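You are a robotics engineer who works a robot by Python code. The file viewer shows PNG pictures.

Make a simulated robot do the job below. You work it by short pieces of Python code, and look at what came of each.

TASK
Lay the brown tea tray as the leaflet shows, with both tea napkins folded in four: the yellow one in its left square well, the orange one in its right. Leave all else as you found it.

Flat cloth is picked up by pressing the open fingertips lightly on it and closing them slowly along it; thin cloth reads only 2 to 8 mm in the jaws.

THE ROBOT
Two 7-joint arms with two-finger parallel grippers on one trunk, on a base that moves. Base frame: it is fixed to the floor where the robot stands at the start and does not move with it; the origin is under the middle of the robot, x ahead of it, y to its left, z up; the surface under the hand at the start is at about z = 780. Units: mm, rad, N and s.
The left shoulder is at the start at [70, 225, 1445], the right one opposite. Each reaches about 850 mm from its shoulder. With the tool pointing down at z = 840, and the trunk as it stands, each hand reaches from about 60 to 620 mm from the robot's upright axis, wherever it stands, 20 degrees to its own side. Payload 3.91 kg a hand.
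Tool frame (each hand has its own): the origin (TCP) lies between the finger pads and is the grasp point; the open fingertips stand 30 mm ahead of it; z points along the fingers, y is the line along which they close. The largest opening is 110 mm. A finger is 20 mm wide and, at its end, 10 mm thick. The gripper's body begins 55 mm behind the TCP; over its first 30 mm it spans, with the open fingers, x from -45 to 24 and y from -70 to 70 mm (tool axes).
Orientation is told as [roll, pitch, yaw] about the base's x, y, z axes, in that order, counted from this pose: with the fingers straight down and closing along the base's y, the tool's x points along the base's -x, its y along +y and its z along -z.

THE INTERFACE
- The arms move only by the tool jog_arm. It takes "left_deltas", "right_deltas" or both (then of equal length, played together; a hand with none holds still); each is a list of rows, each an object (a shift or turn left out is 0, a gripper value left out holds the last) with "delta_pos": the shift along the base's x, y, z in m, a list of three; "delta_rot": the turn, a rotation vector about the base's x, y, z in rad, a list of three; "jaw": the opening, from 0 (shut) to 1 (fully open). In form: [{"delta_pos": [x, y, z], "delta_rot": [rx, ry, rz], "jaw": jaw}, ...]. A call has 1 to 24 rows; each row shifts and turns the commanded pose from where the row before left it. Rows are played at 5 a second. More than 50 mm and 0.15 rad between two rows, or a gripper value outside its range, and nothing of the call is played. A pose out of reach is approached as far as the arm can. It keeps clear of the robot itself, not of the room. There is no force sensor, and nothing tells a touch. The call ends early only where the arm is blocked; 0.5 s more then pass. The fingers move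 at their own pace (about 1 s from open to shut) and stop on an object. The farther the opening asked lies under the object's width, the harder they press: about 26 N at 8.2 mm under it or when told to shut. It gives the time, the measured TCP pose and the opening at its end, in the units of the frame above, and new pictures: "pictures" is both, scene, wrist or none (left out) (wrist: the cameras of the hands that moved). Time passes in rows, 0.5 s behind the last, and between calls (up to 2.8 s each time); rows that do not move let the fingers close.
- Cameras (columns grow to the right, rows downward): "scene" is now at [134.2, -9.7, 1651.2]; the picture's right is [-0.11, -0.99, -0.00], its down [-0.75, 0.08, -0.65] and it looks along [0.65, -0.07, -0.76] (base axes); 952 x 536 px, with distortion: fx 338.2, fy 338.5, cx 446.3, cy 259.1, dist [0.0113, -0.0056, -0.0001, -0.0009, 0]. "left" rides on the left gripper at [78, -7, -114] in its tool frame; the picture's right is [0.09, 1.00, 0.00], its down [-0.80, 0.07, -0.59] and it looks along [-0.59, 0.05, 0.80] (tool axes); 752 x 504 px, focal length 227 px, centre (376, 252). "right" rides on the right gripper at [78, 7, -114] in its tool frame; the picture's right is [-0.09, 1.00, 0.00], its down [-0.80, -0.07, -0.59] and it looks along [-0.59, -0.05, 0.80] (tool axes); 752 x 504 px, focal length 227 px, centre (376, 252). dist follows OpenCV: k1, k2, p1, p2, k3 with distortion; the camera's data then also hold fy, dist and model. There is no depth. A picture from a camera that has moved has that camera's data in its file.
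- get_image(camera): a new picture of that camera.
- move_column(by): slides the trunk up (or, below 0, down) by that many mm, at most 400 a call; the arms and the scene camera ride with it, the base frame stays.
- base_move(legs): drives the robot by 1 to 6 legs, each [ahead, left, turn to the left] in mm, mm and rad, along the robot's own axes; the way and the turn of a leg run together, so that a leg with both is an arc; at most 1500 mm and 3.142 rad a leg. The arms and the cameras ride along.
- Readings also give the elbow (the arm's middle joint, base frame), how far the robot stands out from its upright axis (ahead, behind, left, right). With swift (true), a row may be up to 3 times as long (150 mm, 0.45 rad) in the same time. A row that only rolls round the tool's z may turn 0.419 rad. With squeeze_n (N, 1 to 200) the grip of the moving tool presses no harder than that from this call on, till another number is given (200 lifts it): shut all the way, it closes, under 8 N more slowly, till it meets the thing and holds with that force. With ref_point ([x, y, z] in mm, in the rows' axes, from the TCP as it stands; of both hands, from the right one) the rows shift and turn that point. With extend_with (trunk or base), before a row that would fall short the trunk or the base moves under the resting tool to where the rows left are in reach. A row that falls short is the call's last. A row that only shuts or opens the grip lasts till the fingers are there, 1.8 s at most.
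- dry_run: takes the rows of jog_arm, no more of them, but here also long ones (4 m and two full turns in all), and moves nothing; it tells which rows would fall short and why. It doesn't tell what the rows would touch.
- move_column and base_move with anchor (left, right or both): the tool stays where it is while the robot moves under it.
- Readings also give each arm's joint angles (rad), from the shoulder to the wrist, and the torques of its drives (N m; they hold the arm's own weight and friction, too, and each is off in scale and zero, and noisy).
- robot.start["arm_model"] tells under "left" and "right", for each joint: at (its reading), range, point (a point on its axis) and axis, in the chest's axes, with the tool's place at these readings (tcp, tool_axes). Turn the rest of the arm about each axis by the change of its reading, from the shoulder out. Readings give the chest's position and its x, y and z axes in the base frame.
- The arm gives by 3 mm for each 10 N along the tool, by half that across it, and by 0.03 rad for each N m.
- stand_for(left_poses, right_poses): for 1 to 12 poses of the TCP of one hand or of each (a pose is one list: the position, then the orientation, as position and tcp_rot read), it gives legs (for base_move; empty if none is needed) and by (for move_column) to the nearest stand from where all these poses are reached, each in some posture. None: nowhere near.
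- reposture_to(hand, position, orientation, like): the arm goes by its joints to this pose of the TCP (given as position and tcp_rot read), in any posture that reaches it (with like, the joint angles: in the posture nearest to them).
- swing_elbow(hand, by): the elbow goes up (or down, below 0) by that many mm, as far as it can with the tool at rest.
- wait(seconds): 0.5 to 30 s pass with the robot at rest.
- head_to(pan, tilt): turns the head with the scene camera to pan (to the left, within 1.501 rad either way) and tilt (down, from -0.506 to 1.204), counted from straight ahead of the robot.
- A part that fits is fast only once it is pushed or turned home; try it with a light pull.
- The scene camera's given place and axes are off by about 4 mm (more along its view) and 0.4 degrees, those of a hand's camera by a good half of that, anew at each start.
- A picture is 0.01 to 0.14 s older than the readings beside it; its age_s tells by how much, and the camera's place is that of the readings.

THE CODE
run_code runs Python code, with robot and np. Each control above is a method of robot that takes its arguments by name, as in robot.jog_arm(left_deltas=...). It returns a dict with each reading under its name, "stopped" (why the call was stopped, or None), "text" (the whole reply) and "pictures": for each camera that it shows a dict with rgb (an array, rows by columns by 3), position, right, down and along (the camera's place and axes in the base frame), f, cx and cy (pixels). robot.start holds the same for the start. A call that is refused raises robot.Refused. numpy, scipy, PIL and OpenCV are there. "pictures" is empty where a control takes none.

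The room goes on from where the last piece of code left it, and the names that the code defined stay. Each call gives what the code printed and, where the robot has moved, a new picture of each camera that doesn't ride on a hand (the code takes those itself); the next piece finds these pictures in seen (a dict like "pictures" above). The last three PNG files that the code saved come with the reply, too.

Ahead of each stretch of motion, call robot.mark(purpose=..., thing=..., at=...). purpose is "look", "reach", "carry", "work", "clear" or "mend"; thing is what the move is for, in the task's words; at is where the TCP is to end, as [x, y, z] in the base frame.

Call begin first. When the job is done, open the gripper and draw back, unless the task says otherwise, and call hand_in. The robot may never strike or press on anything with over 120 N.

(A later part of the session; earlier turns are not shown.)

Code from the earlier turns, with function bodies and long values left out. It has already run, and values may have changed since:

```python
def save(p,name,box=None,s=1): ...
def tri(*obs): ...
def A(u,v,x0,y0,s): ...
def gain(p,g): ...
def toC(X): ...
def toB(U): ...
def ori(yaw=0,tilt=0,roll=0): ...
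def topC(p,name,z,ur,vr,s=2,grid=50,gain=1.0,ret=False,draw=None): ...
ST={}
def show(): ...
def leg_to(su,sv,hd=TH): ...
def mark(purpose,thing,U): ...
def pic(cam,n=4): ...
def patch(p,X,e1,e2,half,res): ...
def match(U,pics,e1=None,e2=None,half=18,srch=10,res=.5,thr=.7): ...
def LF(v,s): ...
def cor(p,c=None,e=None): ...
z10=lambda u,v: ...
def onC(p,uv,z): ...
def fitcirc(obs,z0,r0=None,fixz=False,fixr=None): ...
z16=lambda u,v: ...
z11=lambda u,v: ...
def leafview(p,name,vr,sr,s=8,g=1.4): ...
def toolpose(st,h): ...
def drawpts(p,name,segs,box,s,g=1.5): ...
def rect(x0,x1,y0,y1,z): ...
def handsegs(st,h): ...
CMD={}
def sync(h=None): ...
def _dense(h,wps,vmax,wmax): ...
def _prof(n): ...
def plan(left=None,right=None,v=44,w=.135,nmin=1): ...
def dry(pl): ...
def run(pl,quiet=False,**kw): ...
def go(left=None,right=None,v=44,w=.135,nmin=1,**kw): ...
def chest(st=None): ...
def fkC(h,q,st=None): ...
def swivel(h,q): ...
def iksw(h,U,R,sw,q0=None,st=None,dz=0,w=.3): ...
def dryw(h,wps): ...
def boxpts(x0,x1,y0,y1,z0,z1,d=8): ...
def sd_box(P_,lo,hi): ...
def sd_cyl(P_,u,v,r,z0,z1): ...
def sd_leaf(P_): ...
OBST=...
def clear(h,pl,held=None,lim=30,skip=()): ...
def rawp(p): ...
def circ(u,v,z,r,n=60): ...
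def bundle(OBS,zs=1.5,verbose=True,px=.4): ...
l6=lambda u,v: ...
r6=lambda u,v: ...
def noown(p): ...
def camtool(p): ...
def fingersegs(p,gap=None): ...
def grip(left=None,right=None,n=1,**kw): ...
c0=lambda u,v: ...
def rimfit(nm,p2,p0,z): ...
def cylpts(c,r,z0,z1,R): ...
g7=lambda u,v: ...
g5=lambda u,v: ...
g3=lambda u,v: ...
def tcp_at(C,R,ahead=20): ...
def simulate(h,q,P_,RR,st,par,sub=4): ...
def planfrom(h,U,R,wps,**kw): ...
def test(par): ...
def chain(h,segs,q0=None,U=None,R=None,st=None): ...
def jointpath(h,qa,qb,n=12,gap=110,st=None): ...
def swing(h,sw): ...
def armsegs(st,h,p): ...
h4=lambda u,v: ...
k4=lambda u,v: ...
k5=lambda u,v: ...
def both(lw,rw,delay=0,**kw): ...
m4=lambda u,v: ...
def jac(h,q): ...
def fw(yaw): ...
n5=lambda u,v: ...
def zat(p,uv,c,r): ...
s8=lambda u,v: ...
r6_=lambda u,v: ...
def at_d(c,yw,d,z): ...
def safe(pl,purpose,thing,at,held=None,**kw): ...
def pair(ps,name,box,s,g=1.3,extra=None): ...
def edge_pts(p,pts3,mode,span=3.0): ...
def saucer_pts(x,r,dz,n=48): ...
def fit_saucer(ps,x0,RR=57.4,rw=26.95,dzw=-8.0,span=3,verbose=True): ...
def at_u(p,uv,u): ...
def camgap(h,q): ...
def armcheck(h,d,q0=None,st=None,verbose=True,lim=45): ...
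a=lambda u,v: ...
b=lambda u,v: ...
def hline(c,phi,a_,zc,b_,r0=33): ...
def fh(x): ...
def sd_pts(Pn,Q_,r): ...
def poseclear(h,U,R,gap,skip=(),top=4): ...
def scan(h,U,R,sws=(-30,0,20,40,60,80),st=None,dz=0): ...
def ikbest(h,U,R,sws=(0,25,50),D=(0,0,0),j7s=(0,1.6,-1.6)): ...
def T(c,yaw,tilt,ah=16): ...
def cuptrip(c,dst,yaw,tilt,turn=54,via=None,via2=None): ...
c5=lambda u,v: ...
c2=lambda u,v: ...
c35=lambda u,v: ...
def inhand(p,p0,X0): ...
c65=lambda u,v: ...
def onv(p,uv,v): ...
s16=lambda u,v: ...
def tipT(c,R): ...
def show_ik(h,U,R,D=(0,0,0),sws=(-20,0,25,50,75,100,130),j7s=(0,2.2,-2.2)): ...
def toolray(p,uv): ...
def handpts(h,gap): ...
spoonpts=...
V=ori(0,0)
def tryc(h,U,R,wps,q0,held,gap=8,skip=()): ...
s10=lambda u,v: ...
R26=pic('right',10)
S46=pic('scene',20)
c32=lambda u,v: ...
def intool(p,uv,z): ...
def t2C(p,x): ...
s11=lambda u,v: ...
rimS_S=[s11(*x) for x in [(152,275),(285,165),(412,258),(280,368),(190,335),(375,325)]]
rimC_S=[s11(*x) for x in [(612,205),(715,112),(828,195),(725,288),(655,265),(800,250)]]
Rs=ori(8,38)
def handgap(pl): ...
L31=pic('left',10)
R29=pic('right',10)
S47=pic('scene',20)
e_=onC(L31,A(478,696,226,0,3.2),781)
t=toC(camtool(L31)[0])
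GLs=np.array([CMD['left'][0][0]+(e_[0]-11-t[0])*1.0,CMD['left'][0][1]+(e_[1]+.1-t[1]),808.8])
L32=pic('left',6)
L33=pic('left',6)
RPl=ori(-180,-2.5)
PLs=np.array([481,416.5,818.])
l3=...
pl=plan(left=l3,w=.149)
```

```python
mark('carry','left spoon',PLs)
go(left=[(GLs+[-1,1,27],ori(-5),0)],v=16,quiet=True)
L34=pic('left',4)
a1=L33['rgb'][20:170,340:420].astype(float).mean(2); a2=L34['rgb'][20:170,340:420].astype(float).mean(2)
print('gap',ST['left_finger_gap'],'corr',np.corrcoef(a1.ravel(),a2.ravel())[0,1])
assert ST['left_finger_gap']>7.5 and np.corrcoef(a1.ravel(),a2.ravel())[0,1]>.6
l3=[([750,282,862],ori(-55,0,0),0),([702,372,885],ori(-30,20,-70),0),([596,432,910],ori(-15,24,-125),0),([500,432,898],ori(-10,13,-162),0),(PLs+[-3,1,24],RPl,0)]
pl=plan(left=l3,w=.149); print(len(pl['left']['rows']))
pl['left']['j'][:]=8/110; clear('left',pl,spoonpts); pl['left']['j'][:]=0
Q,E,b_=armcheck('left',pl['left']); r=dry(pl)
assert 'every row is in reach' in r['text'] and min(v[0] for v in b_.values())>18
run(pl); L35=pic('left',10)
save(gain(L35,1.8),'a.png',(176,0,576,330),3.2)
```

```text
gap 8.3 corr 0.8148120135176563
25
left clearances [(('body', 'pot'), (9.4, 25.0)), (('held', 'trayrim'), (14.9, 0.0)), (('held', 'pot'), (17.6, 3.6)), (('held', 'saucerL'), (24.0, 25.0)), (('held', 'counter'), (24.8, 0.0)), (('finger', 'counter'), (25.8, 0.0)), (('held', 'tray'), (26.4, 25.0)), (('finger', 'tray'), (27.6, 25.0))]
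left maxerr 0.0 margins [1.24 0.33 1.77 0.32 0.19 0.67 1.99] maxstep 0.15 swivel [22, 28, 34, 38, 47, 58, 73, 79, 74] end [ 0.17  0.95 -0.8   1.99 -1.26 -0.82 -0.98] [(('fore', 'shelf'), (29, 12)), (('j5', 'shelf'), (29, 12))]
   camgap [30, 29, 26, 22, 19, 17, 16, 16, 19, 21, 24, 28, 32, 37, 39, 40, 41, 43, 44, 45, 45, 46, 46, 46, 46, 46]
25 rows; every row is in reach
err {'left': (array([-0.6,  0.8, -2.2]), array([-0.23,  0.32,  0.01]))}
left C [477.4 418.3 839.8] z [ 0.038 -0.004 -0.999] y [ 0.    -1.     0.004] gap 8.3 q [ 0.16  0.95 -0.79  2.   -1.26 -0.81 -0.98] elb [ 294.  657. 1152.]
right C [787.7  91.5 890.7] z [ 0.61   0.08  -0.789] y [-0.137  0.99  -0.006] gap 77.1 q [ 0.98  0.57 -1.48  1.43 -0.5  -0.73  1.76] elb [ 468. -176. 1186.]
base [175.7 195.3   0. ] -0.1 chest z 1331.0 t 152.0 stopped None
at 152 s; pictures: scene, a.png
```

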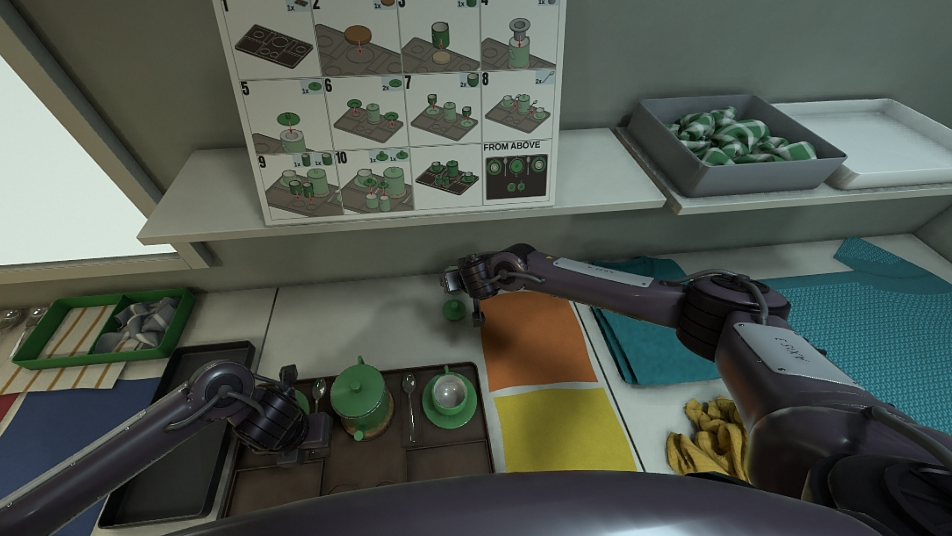

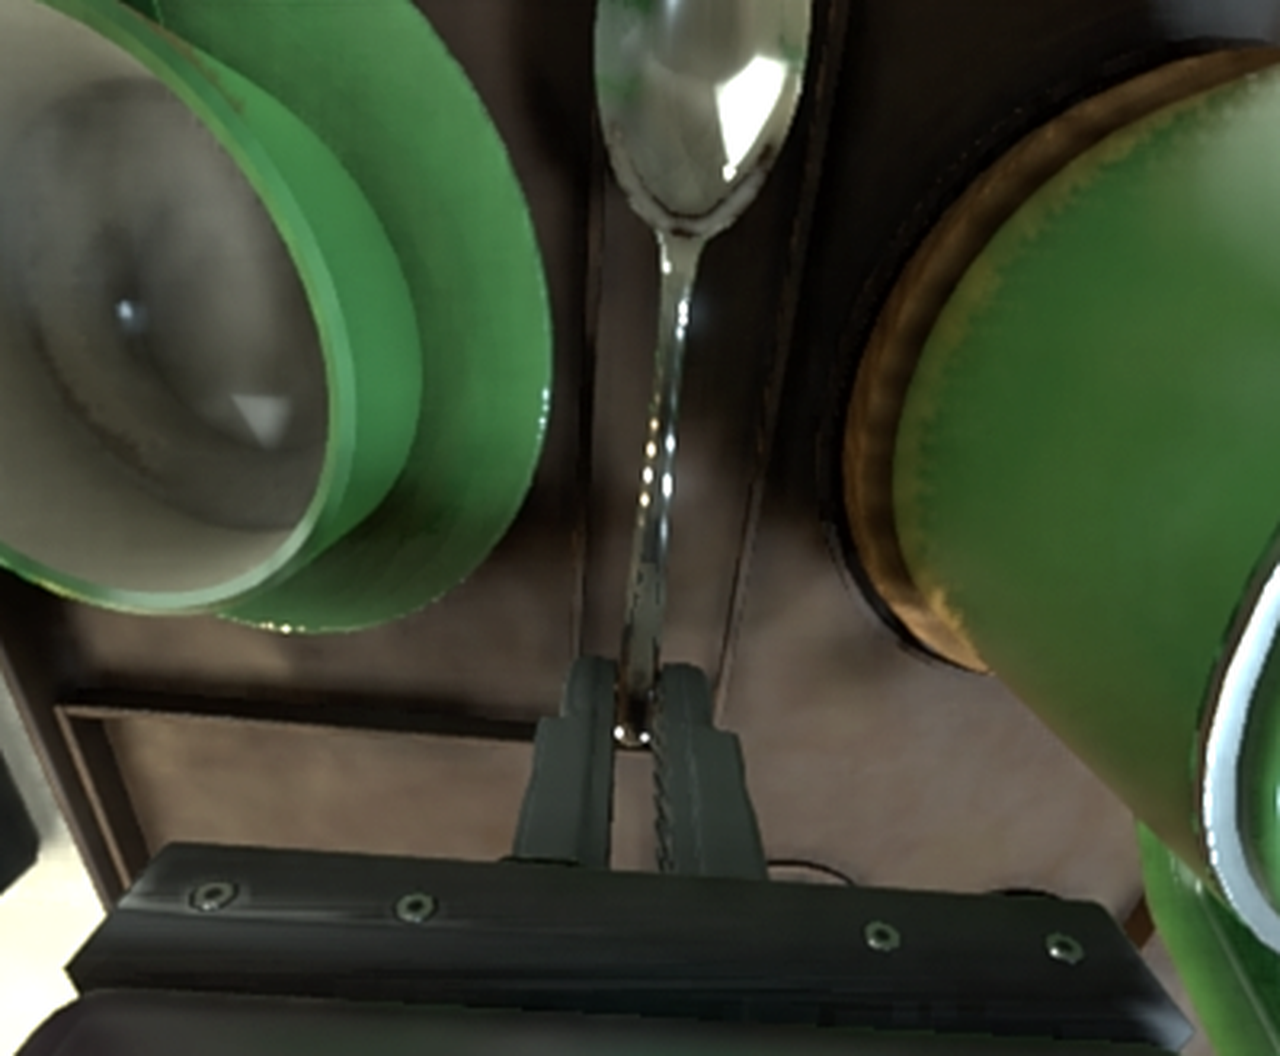

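```python
t=toC(camtool(L35)[0]); print('tool',t.round(1),'cmd',CMD['left'][0])
print('left rib',onC(L35,np.array([c32(*x) for x in [(596,200),(588,350),(579,540),(574,650)]]),789).round(1))
print('right rib',onC(L35,np.array([c32(*x) for x in [(838,20),(800,240),(762,470),(722,700)]]),789).round(1))
print('well wall top',onC(L35,np.array([c32(*x) for x in [(70,708),(300,727),(530,741)]]),797.5).round(1), 'in R26',onC(R26,np.array([c32(*x) for x in [(750,747),(1000,731),(1200,716)]]),797.5).round(1))
for uv,z in [((632,748),28.5),((683,236),19.5),((700,60),21)]:
    x=intool(L35,c32(*uv),z); print('spoon',x.round(1),t2C(L35,x).round(1))
print('pot foot',fitcirc([(L35,[c32(*x) for x in [(1220,90),(1040,190),(930,320),(893,470),(915,580),(965,645)]])],796,fixz=True))
```

```text
tool [477.7 419.2 841.6] cmd [478.  417.5 842. ]
left rib [[566.9 433.8 789. ]
 [543.6 434.2 789. ]
 [506.5 434.4 789. ]
 [479.8 434.6 789. ]]
right rib [[593.5 395.2 789. ]
 [564.6 395.4 789. ]
 [524.8 395.3 789. ]
 [469.4 395.6 789. ]]
well wall top [[457.4 557.9 797.5]
 [456.8 502.3 797.5]
 [457.7 444.4 797.5]] in R26 [[456.  201.3 797.5]
 [454.8 139.3 797.5]
 [454.6  91.4 797.5]]
spoon [-12.3   0.2  28.5] [466.5 418.9 812.7]
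spoon [82.2  0.1 19.5] [560.6 419.1 825.4]
spoon [100.8   0.2  21. ] [579.3 419.  824.6]
pot foot (array([539.4, 318.7, 796. ,  51.9]), 0.54)
at 152 s; pictures: none, as the robot has not moved
```

```python
RPl2=ori(-180.3,-1.8); PLs=np.array([481.5,414.9,818.0])
pl=plan(left=[(PLs+[-.5,0,10],RPl2,0),(PLs,RPl2,0)],v=10,nmin=3); pl['left']['j'][:]=8/110; clear('left',pl,spoonpts,lim=12); pl['left']['j'][:]=0
r=dry(pl); assert 'every row is in reach' in r['text']; run(pl)
L36=pic('left',10); print(toC(camtool(L36)[0]))
save(gain(L36,2.0),'a.png',(176,0,576,330),3.2)
```

```text
left clearances [(('held', 'tray'), (2.6, 4.0)), (('finger', 'tray'), (3.7, 4.0)), (('body', 'pot'), (4.7, 4.0)), (('held', 'counter'), (6.6, 4.0)), (('finger', 'counter'), (7.7, 4.0)), (('held', 'trayrim'), (10.8, 4.0))]
4 rows; every row is in reach
err {'left': (array([-0.9,  0. ,  0.1]), array([-0.11,  0.25,  0.31]))}
left C [480.6 414.9 818.1] z [ 0.027 -0.002 -1.   ] y [ 0.    -1.     0.002] gap 8.3 q [ 0.16  0.91 -0.82  1.92 -1.19 -0.83 -1.06] elb [ 293.  650. 1140.]
right C [787.6  91.7 890.8] z [ 0.61   0.08  -0.789] y [-0.137  0.99  -0.006] gap 77.1 q [ 0.98  0.57 -1.48  1.43 -0.5  -0.73  1.76] elb [ 468. -176. 1186.]
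base [175.7 195.3   0. ] -0.1 chest z 1331.0 t 153.0 stopped None
[479.36610765 416.50097827 817.24641835]
at 153 s; pictures: scene, a.png
```

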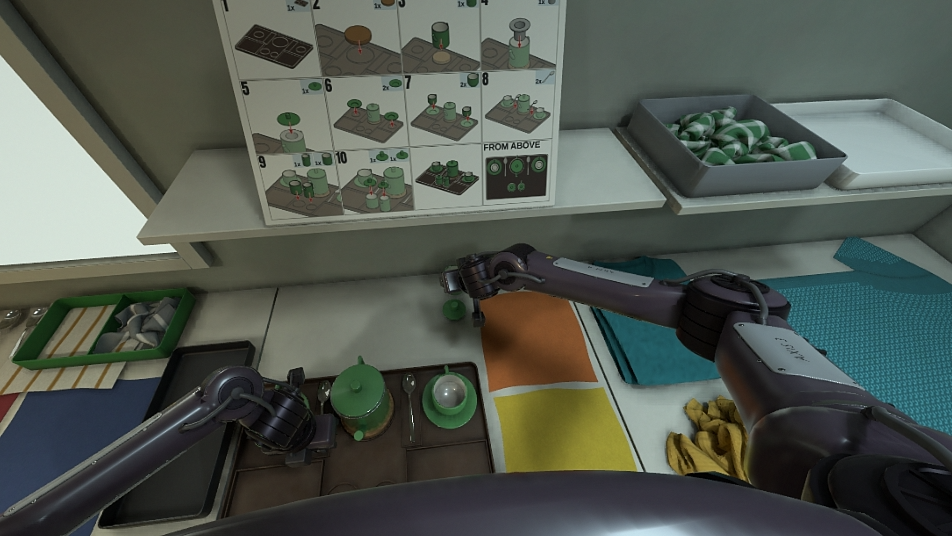

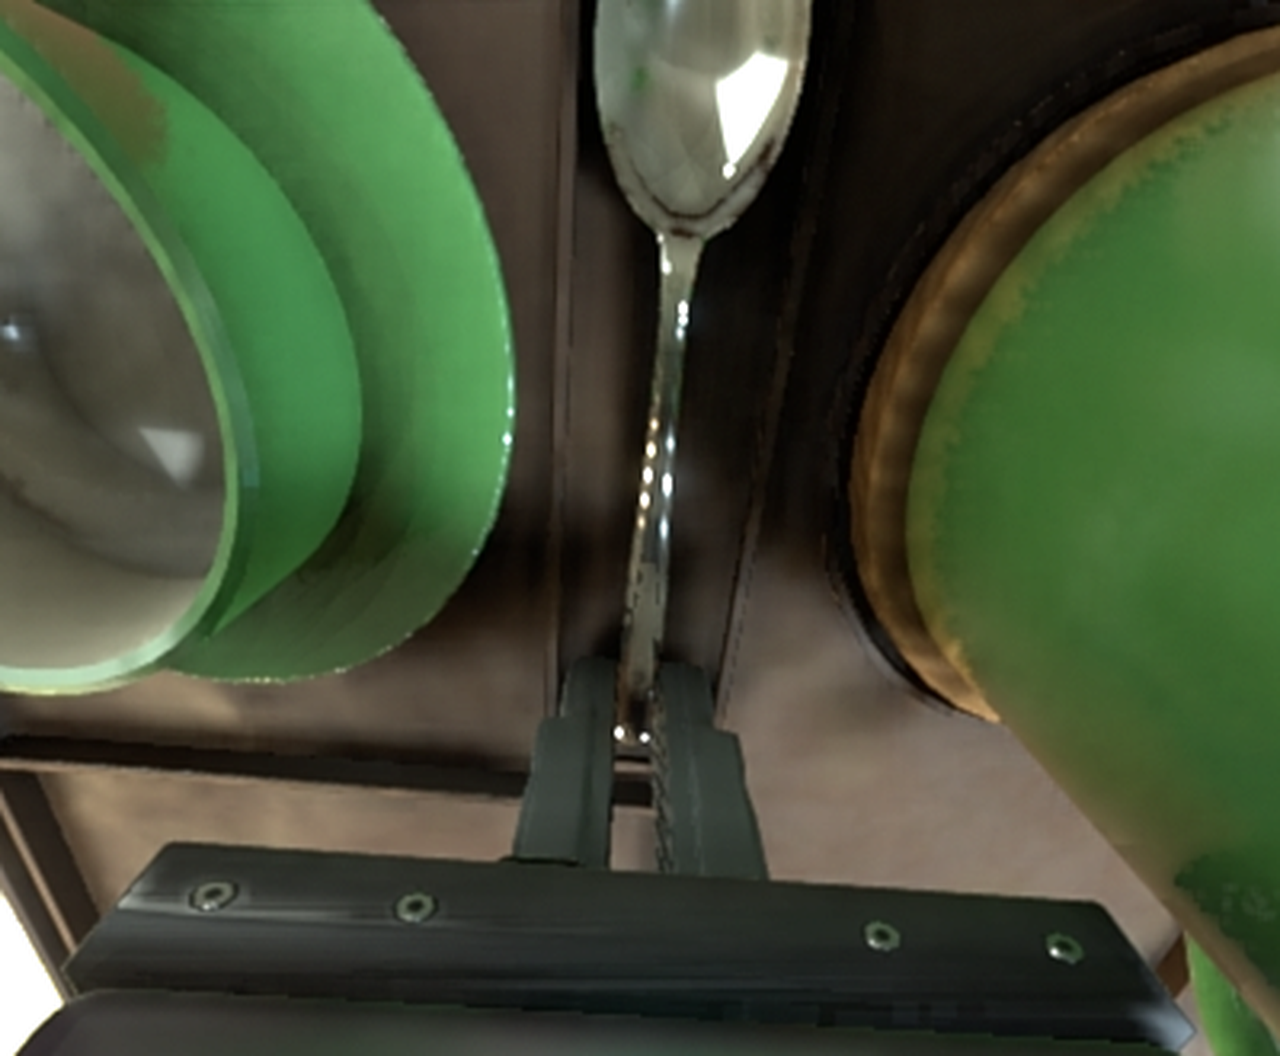

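```python
PK=np.array([400,530,900.]); RK=ori(-92,32)
mark('clear','left spoon',PK); go(left=[(PLs+[0,0,-.3],RPl2,15)],quiet=True)
c3=lambda u,v:A(u,v,126,60,3.2)
rimS_R=[c3(*x) for x in [(697,470),(908,456),(815,411),(795,514),(730,425),(880,492)]]
print(fitcirc([(R29,rimS_R)],839,fixz=True), fitcirc([(R29,rimS_R),(S46,rimS_S)],839), toC(camtool(R29)[0]),CMD['right'][0])
print('foot',fitcirc([(R29,[c3(*x) for x in [(800,230),(730,252),(870,252)]])],780,fixz=True,fixr=29.5))
rimC_R=[c3(*x) for x in [(303,500),(520,525),(400,472),(450,553),(350,535)]]
print('cream',fitcirc([(R29,rimC_R)],855,fixz=True),fitcirc([(R29,rimC_R),(S46,rimC_S)],855))
print('cream foot',fitcirc([(R29,[c3(*x) for x in [(395,236),(350,250),(470,255),(515,290)]])],780,fixz=True,fixr=25))
for nm,u1,u2 in [('spout',(550,492),(578,215)),('handle top outer',(245,470),(893,222)),('handle low outer',(255,365),(878,312))]:
    X,e=tri((cor(R29),c3(*u1)),(cor(S46),s11(*u2))); print(nm,toC(X).round(1),e)
```

```text
(array([841.3,  96.1, 839. ,  30.1]), 0.56) (array([842.6,  97.5, 838. ,  30.5]), 1.04) [788.26738161  89.00535604 892.40529875] [788.56838859  90.63121757 889.76892481]
foot (array([846.6,  98.1, 780. ,  29.5]), 0.1)
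cream (array([833.4,  -2.6, 855. ,  24.7]), 0.48) (array([839.7,  -5.4, 852.2,  25.9]), 0.8)
cream foot (array([846. ,  -9.5, 780. ,  25. ]), 0.15)
spout [845.1  26.3 842.9] [array([-0.1, -0. ]), array([-0., -0.])]
handle top outer [837.7 -49.5 838.9] [array([-0.1, -0.1]), array([-0., -0.])]
handle low outer [832.5 -48.4 810.6] [array([-0.8, -0.4]), array([-0.2, -0.1])]
at 154 s; pictures: scene
```

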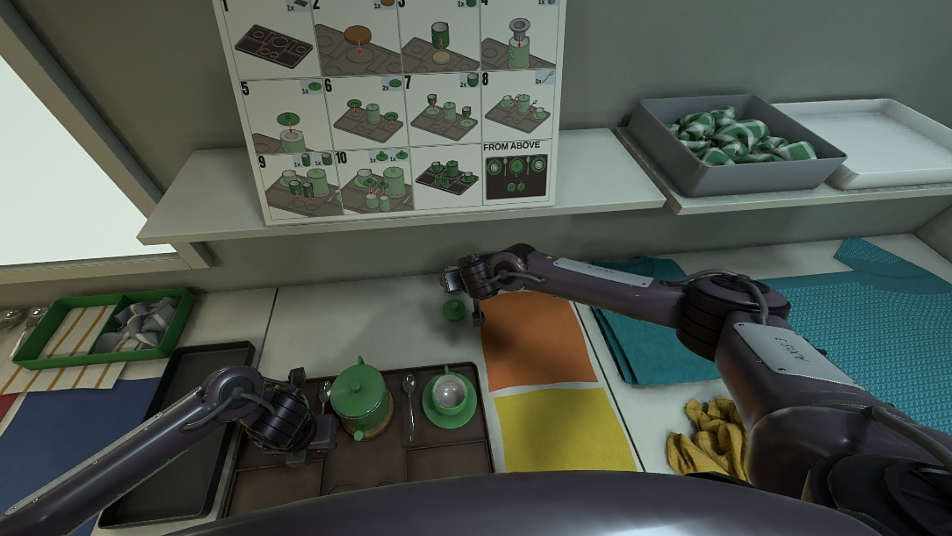

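```python
OBST['sugar']=lambda P_:sd_cyl(P_,842.5,97,30,780,838); OBST['cream']=lambda P_:np.minimum(sd_cyl(P_,840.5,-6,26,780,853),np.minimum(sd_cyl(P_,845,24,8,830,850),sd_cyl(P_,836,-43,9,803,845)))
SUG=np.array([842.5,97.4,818.]); Gs=tcp_at(SUG,Rs,16)+[.3,0,-1]
U1=CMD['left'][0].copy()
l1=[(U1+[-8,4,55],ori(-176,-3),20),([440,480,905],ori(-130,12),70),(PK,RK,110)]
pl=both(l1,[(Gs,Rs,76)],v=36,w=.149); 
safe(pl,'reach','sugar bowl',Gs)
R30=pic('right',6); L37=pic('left',10)
drawpts(R30,'a.png',fingersegs(R30)+[circ(842.5,97,838,30)],(200,80,600,360),3)
drawpts(L37,'b.png',[circ(384,361.5,789,33),circ(383.5,287,789,28.5)],(176,60,576,340),3.5,g=2.2)
```

```text
left clearances [(('finger', 'tray'), (3.4, 0.0)), (('body', 'pot'), (4.7, 0.0)), (('finger', 'counter'), (7.4, 0.0)), (('wrist', 'pot'), (23.6, 0.0)), (('finger', 'saucerL'), (26.2, 0.3)), (('body', 'cup2'), (28.4, 0.0))]
left maxerr 0.0 margins [1.09 0.78 1.6  0.37 0.02 1.18 1.94] maxstep 0.19 swivel [72, 72, 77, 86, 96, 110, 128, 140] end [-0.07  1.78 -0.96  2.06 -0.41  0.33  0.24] []
   camgap [49, 47, 44, 43, 46, 51, 56, 61, 66, 71, 78, 85, 91, 96, 99, 100]
right clearances [(('finger', 'sugar'), (7.6, 4.1)), (('finger', 'cream'), (12.0, 3.8)), (('finger', 'counter'), (19.8, 4.1)), (('finger', 'wall'), (27.2, 15.0))]
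right maxerr 0.0 margins [1.99 0.76 1.03 0.96 0.97 1.28 1.25] maxstep 0.14 swivel [83, 85, 86, 86, 86, 86, 86, 86] end [ 0.96  0.36 -1.54  0.99 -0.36 -0.52  1.64] [(('fore', 'shelf'), (40, 0)), (('j5', 'shelf'), (40, 0))]
   camgap [89, 89, 89, 90, 90, 90, 90, 90, 90, 90, 90, 90, 90, 90, 90, 90]
15 rows; every row is in reach
err {'left': (array([-1.4,  0.8, -0.9]), array([-0.14,  0.1 ,  0.03])), 'right': (array([-0.3, -1. ,  1.7]), array([-0.2 , -0.19, -0.16]))}
left C [398.6 530.8 899.1] z [-0.02  -0.532 -0.847] y [ 0.999 -0.034 -0.002] gap 110.0 q [ 0.17  1.76 -1.17  2.07 -0.46  0.32  0.21] elb [ 252.  717. 1371.]
right C [832.8  95.  831.3] z [ 0.613  0.081 -0.786] y [-0.136  0.991 -0.004] gap 76.4 q [ 0.95  0.38 -1.53  1.03 -0.36 -0.55  1.64] elb [ 484. -121. 1165.]
base [175.7 195.3   0. ] -0.1 chest z 1329.7 t 158.2 stopped None
at 158 s; pictures: scene, a.png, b.png
```

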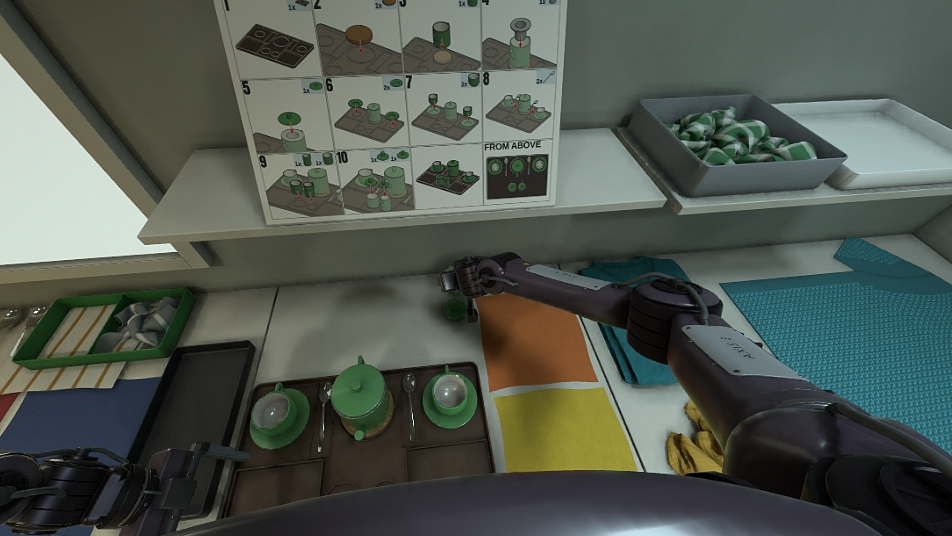

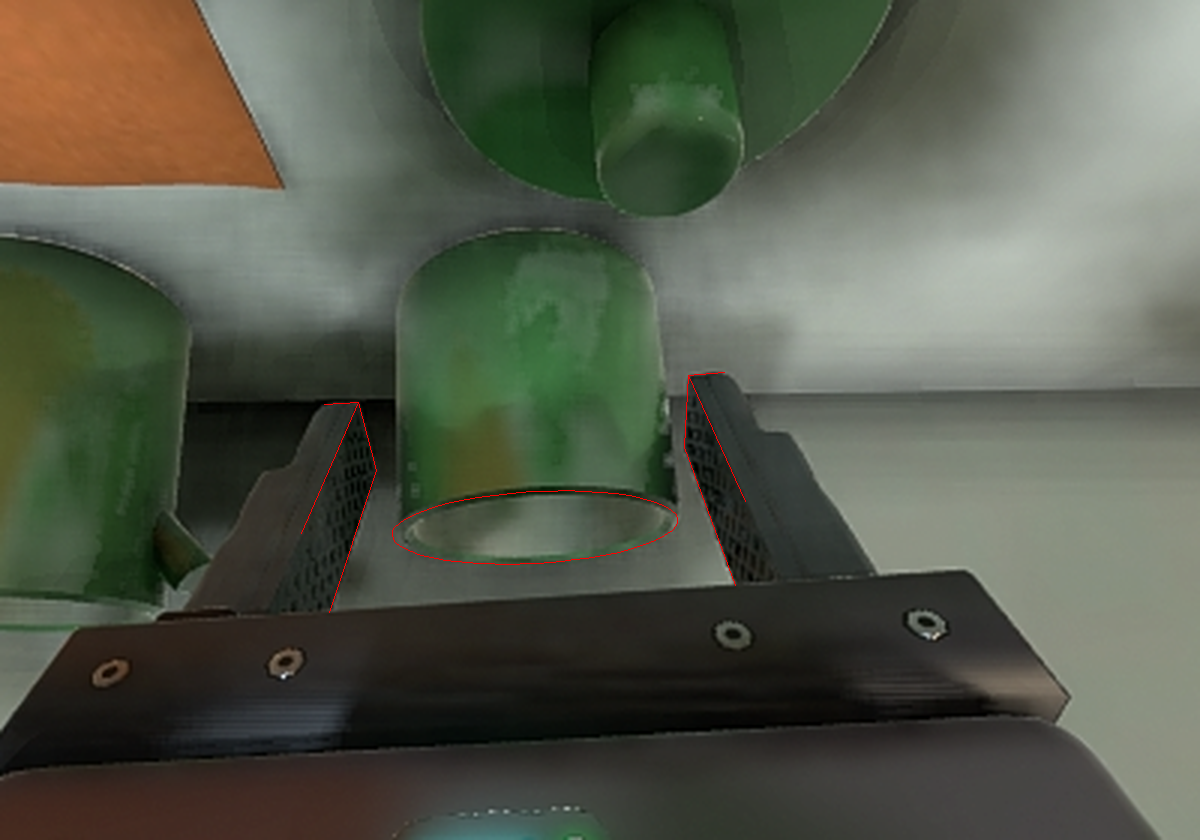

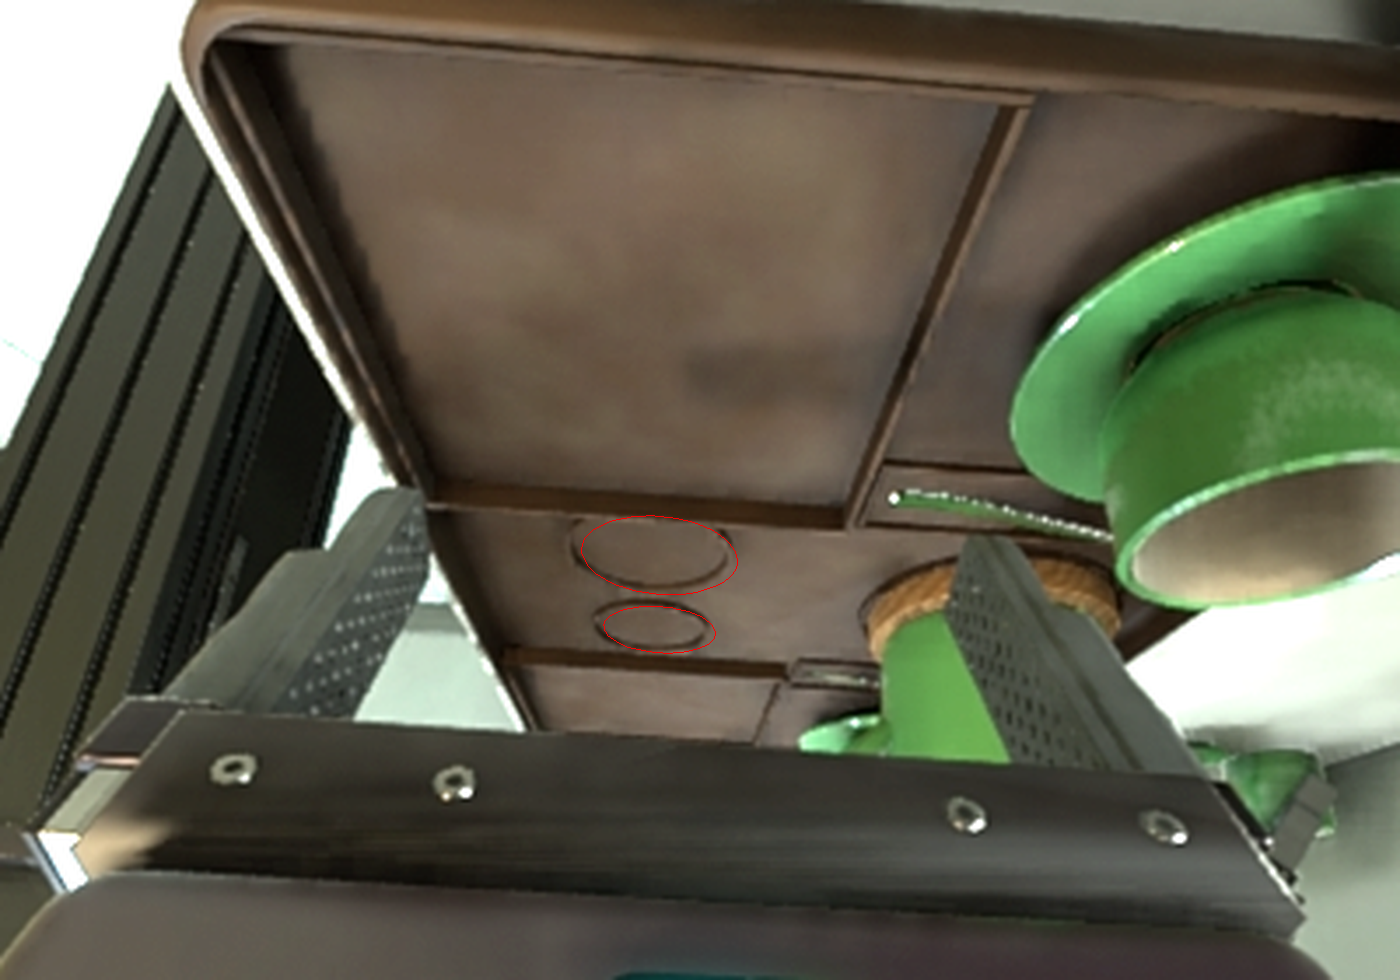

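```python
grip(right=42); show(); R31=pic('right',6); zS0=toC(ST['right_position'])[2]
drawpts(R31,'a.png',fingersegs(R31)+[circ(842.5,97,838,30)],(200,80,600,360),3)
OBST.pop('sugar',None)
heldS=cylpts([842.5,97]-Gs[:2],30,780-zS0,838-zS0,Rs)
for yp in (60,72):
    Rp=ori(yp,38); Ps=tcp_at([382.5,363,824],Rp,16)
    w2=[(Gs+[-5,-2,42],Rs,42),([715,55,895],ori(12,38),42),([520,70,912],ori(30,38),42),([400,200,900],ori(yp-8,38),42),(Ps+[0,0,24],Rp,42)]
    pl=plan(right=w2,v=40); clear('right',pl,heldS); armcheck('right',pl['right']); r=dry(pl)
```

```text
gaps 110.0 60.8 None
left C [398.6 530.7 899.1] z [-0.02  -0.532 -0.847] y [ 0.999 -0.034 -0.002] gap 110.0 q [ 0.17  1.76 -1.17  2.07 -0.46  0.32  0.21] elb [ 252.  717. 1371.]
right C [832.7  95.  831.5] z [ 0.611  0.083 -0.788] y [-0.138  0.99  -0.002] gap 60.8 q [ 0.95  0.38 -1.53  1.03 -0.36 -0.55  1.64] elb [ 484. -121. 1165.]
base [175.7 195.3   0. ] -0.1 chest z 1329.7 t 159.2 stopped None
right clearances [(('held', 'counter'), (-1.9, 0.0)), (('held', 'lidS'), (14.3, 1.6)), (('held', 'cup1'), (15.7, 10.6)), (('finger', 'counter'), (19.8, 0.0)), (('held', 'wall'), (20.5, 0.0)), (('held', 'tray'), (25.1, 20.0)), (('finger', 'cream'), (28.2, 2.6)), (('finger', 'lidS'), (29.0, 0.0)), (('finger', 'wall'), (29.5, 0.0)), (('held', 'cream'), (29.9, 2.9))]
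right maxerr 0.0 margins [1.65 0.7  0.55 0.19 0.99 1.02 1.29] maxstep 0.21 swivel [85, 84, 86, 87, 87, 85, 74, 54, 44, 39, 37] end [ 0.5   0.29 -1.86  1.85  0.2  -0.98  0.72] [(('fore', 'shelf'), (40, 3)), (('j5', 'shelf'), (44, 3))]
   camgap [90, 90, 90, 89, 89, 88, 87, 83, 79, 72, 65, 58, 51, 45, 40, 37, 35, 33, 34, 34, 35]
20 rows; every row is in reach
right clearances [(('held', 'counter'), (-1.9, 0.0)), (('held', 'lidS'), (14.3, 1.6)), (('held', 'cup1'), (15.8, 10.6)), (('finger', 'counter'), (19.8, 0.0)), (('held', 'wall'), (20.5, 0.0)), (('held', 'tray'), (25.1, 20.0)), (('finger', 'cream'), (28.2, 2.6)), (('finger', 'lidS'), (29.0, 0.0)), (('finger', 'wall'), (29.5, 0.0)), (('held', 'cream'), (29.9, 2.6))]
right maxerr 0.0 margins [1.77 0.72 0.59 0.19 0.99 1.15 1.29] maxstep 0.21 swivel [85, 84, 86, 87, 87, 85, 78, 62, 53, 48, 47] end [ 0.62  0.32 -1.84  1.86 -0.12 -0.85  0.86] [(('fore', 'shelf'), (40, 3)), (('j5', 'shelf'), (44, 3))]
   camgap [90, 90, 90, 89, 89, 88, 87, 83, 79, 72, 65, 60, 55, 51, 48, 48, 46, 45, 46, 47, 47]
20 rows; every row is in reach
at 159 s; pictures: scene, a.png
```

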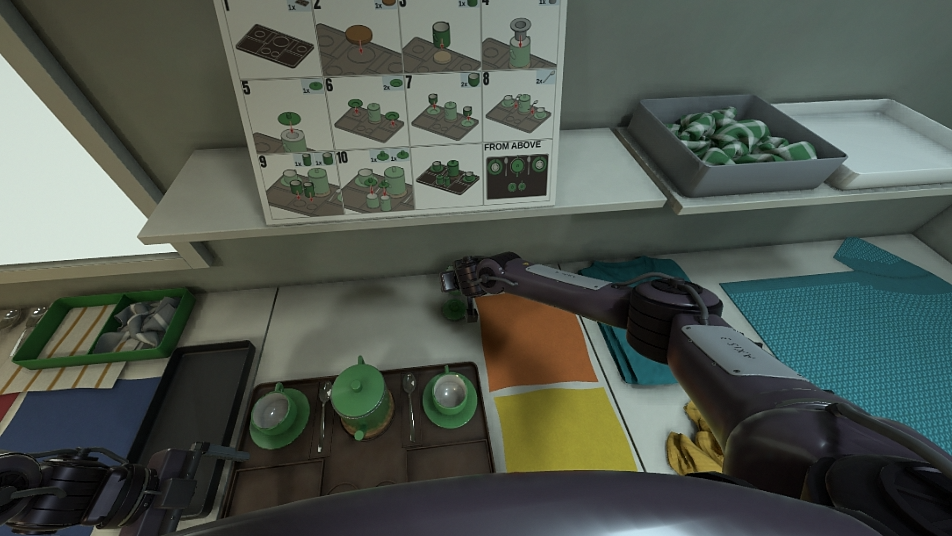

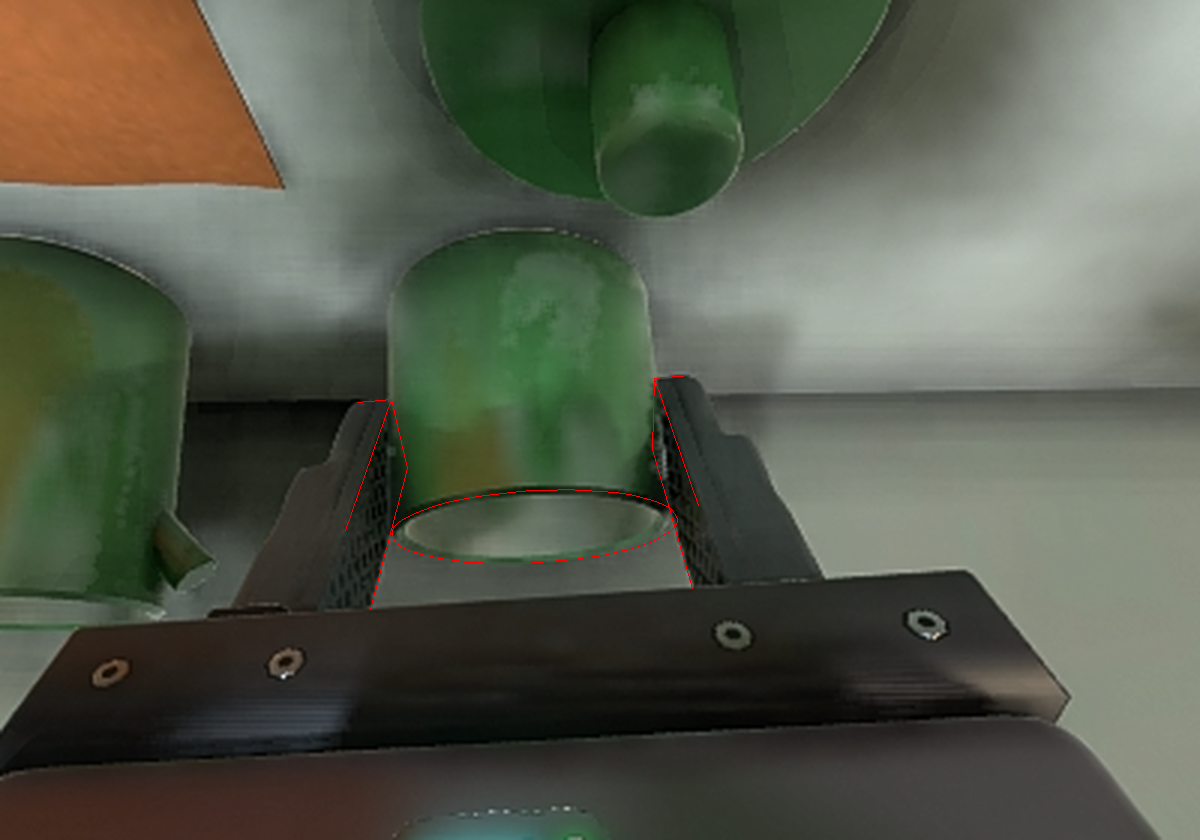

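```python
Rp=ori(68,38); Ps=tcp_at([382.5,362.5,824],Rp,16)
w2=[(Gs+[-4,-2,45],Rs,42),([715,52,897],ori(12,38),42),([520,60,918],ori(30,38),42),([398,200,900],ori(60,38),42),(Ps+[0,0,22],Rp,42)]
pl=plan(right=w2,v=40); safe(pl,'carry','sugar bowl',Ps,held=heldS)
R32=pic('right',10); L38=pic('left',10)
cs=inhand(R32,R31,[842.5,97,838]); print(cs, toC(camtool(R32)[0]))
drawpts(R32,'a.png',[circ(*cs,30.3),circ(*cs[:2],cs[2]-58,30.3),circ(382.5,362.5,789,33)],(230,70,530,290),4.5,g=2)
drawpts(L38,'b.png',[circ(*cs,30.3),circ(*cs[:2],cs[2]-58,30.3),circ(382.5,362.5,789,33)],(300,185,440,300),8,g=2.2)
```

```text
right clearances [(('held', 'counter'), (-1.9, 0.0)), (('held', 'lidS'), (15.3, 2.3)), (('finger', 'counter'), (19.8, 0.0)), (('held', 'wall'), (20.5, 0.0)), (('held', 'tray'), (23.1, 21.0)), (('held', 'cup1'), (26.0, 11.6)), (('finger', 'cream'), (28.1, 2.6)), (('held', 'cream'), (28.5, 2.9)), (('finger', 'lidS'), (29.0, 0.0)), (('finger', 'wall'), (29.5, 0.0))]
right maxerr 0.0 margins [1.71 0.72 0.6  0.17 0.98 1.1  1.29] maxstep 0.19 swivel [85, 85, 86, 87, 88, 87, 82, 65, 53, 46, 43] end [ 0.56  0.32 -1.83  1.86 -0.02 -0.89  0.8 ] [(('fore', 'shelf'), (36, 3)), (('j5', 'shelf'), (42, 3))]
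   camgap [90, 90, 90, 89, 89, 89, 87, 85, 81, 76, 69, 63, 58, 53, 48, 45, 44, 41, 41, 41, 42, 42]
21 rows; every row is in reach
err {'right': (array([-1.2, -0.8,  1. ]), array([-0.08, -0.02, -0.38]))}
left C [398.5 530.7 899.2] z [-0.02  -0.532 -0.847] y [ 0.999 -0.034 -0.002] gap 110.0 q [ 0.17  1.76 -1.17  2.07 -0.47  0.32  0.22] elb [ 251.  715. 1368.]
right C [377.6 352.5 859.6] z [ 0.235  0.568 -0.789] y [-0.925  0.381 -0.001] gap 60.8 q [ 0.55  0.32 -1.84  1.87  0.   -0.91  0.78] elb [ 393. -104. 1082.]
base [175.7 195.3   0. ] -0.1 chest z 1330.2 t 163.9 stopped None
[379.90985735 359.52281244 866.77700991] [377.32597336 350.32316895 861.30836841]
at 164 s; pictures: scene, a.png, b.png
```

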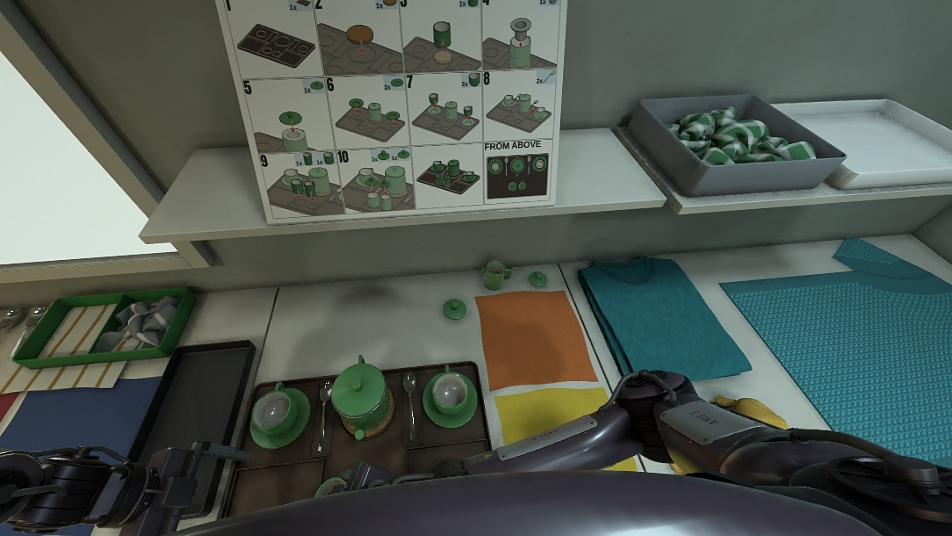

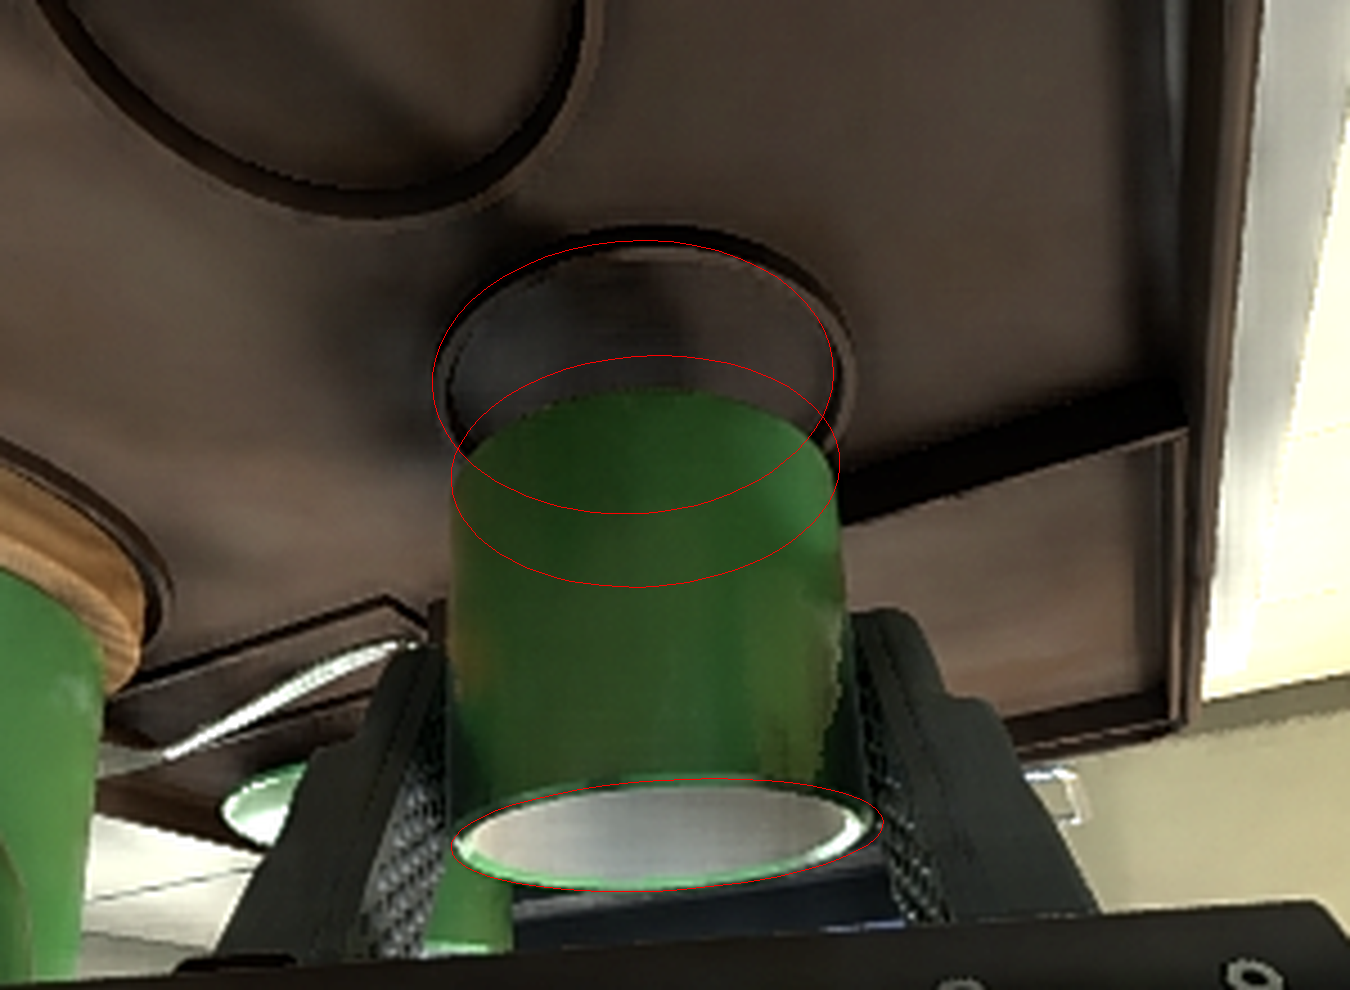

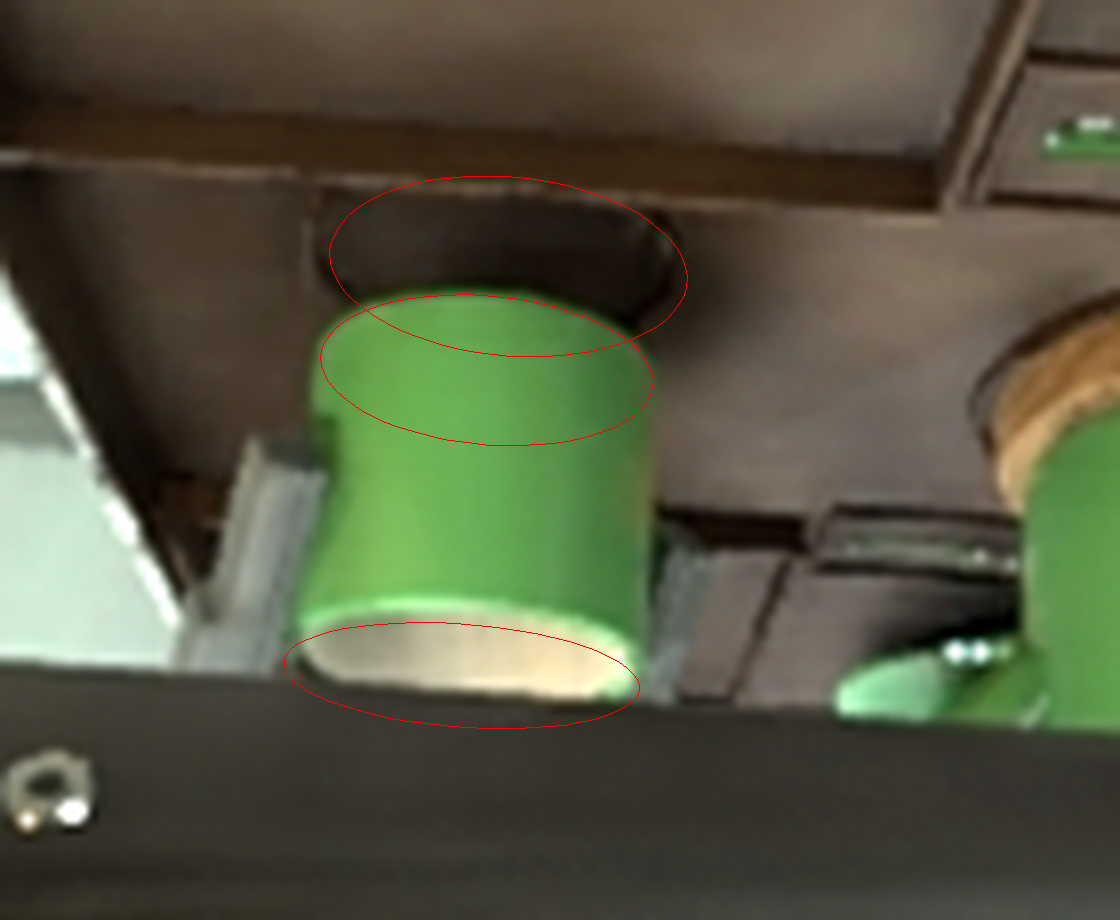

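```python
save(gain(L37,3.0),'a.png',(325,195,400,255),16)
save(gain(R32,3.2),'b.png',(230,70,440,190),7)
```

```text
at 164 s; pictures: a.png, b.png
```

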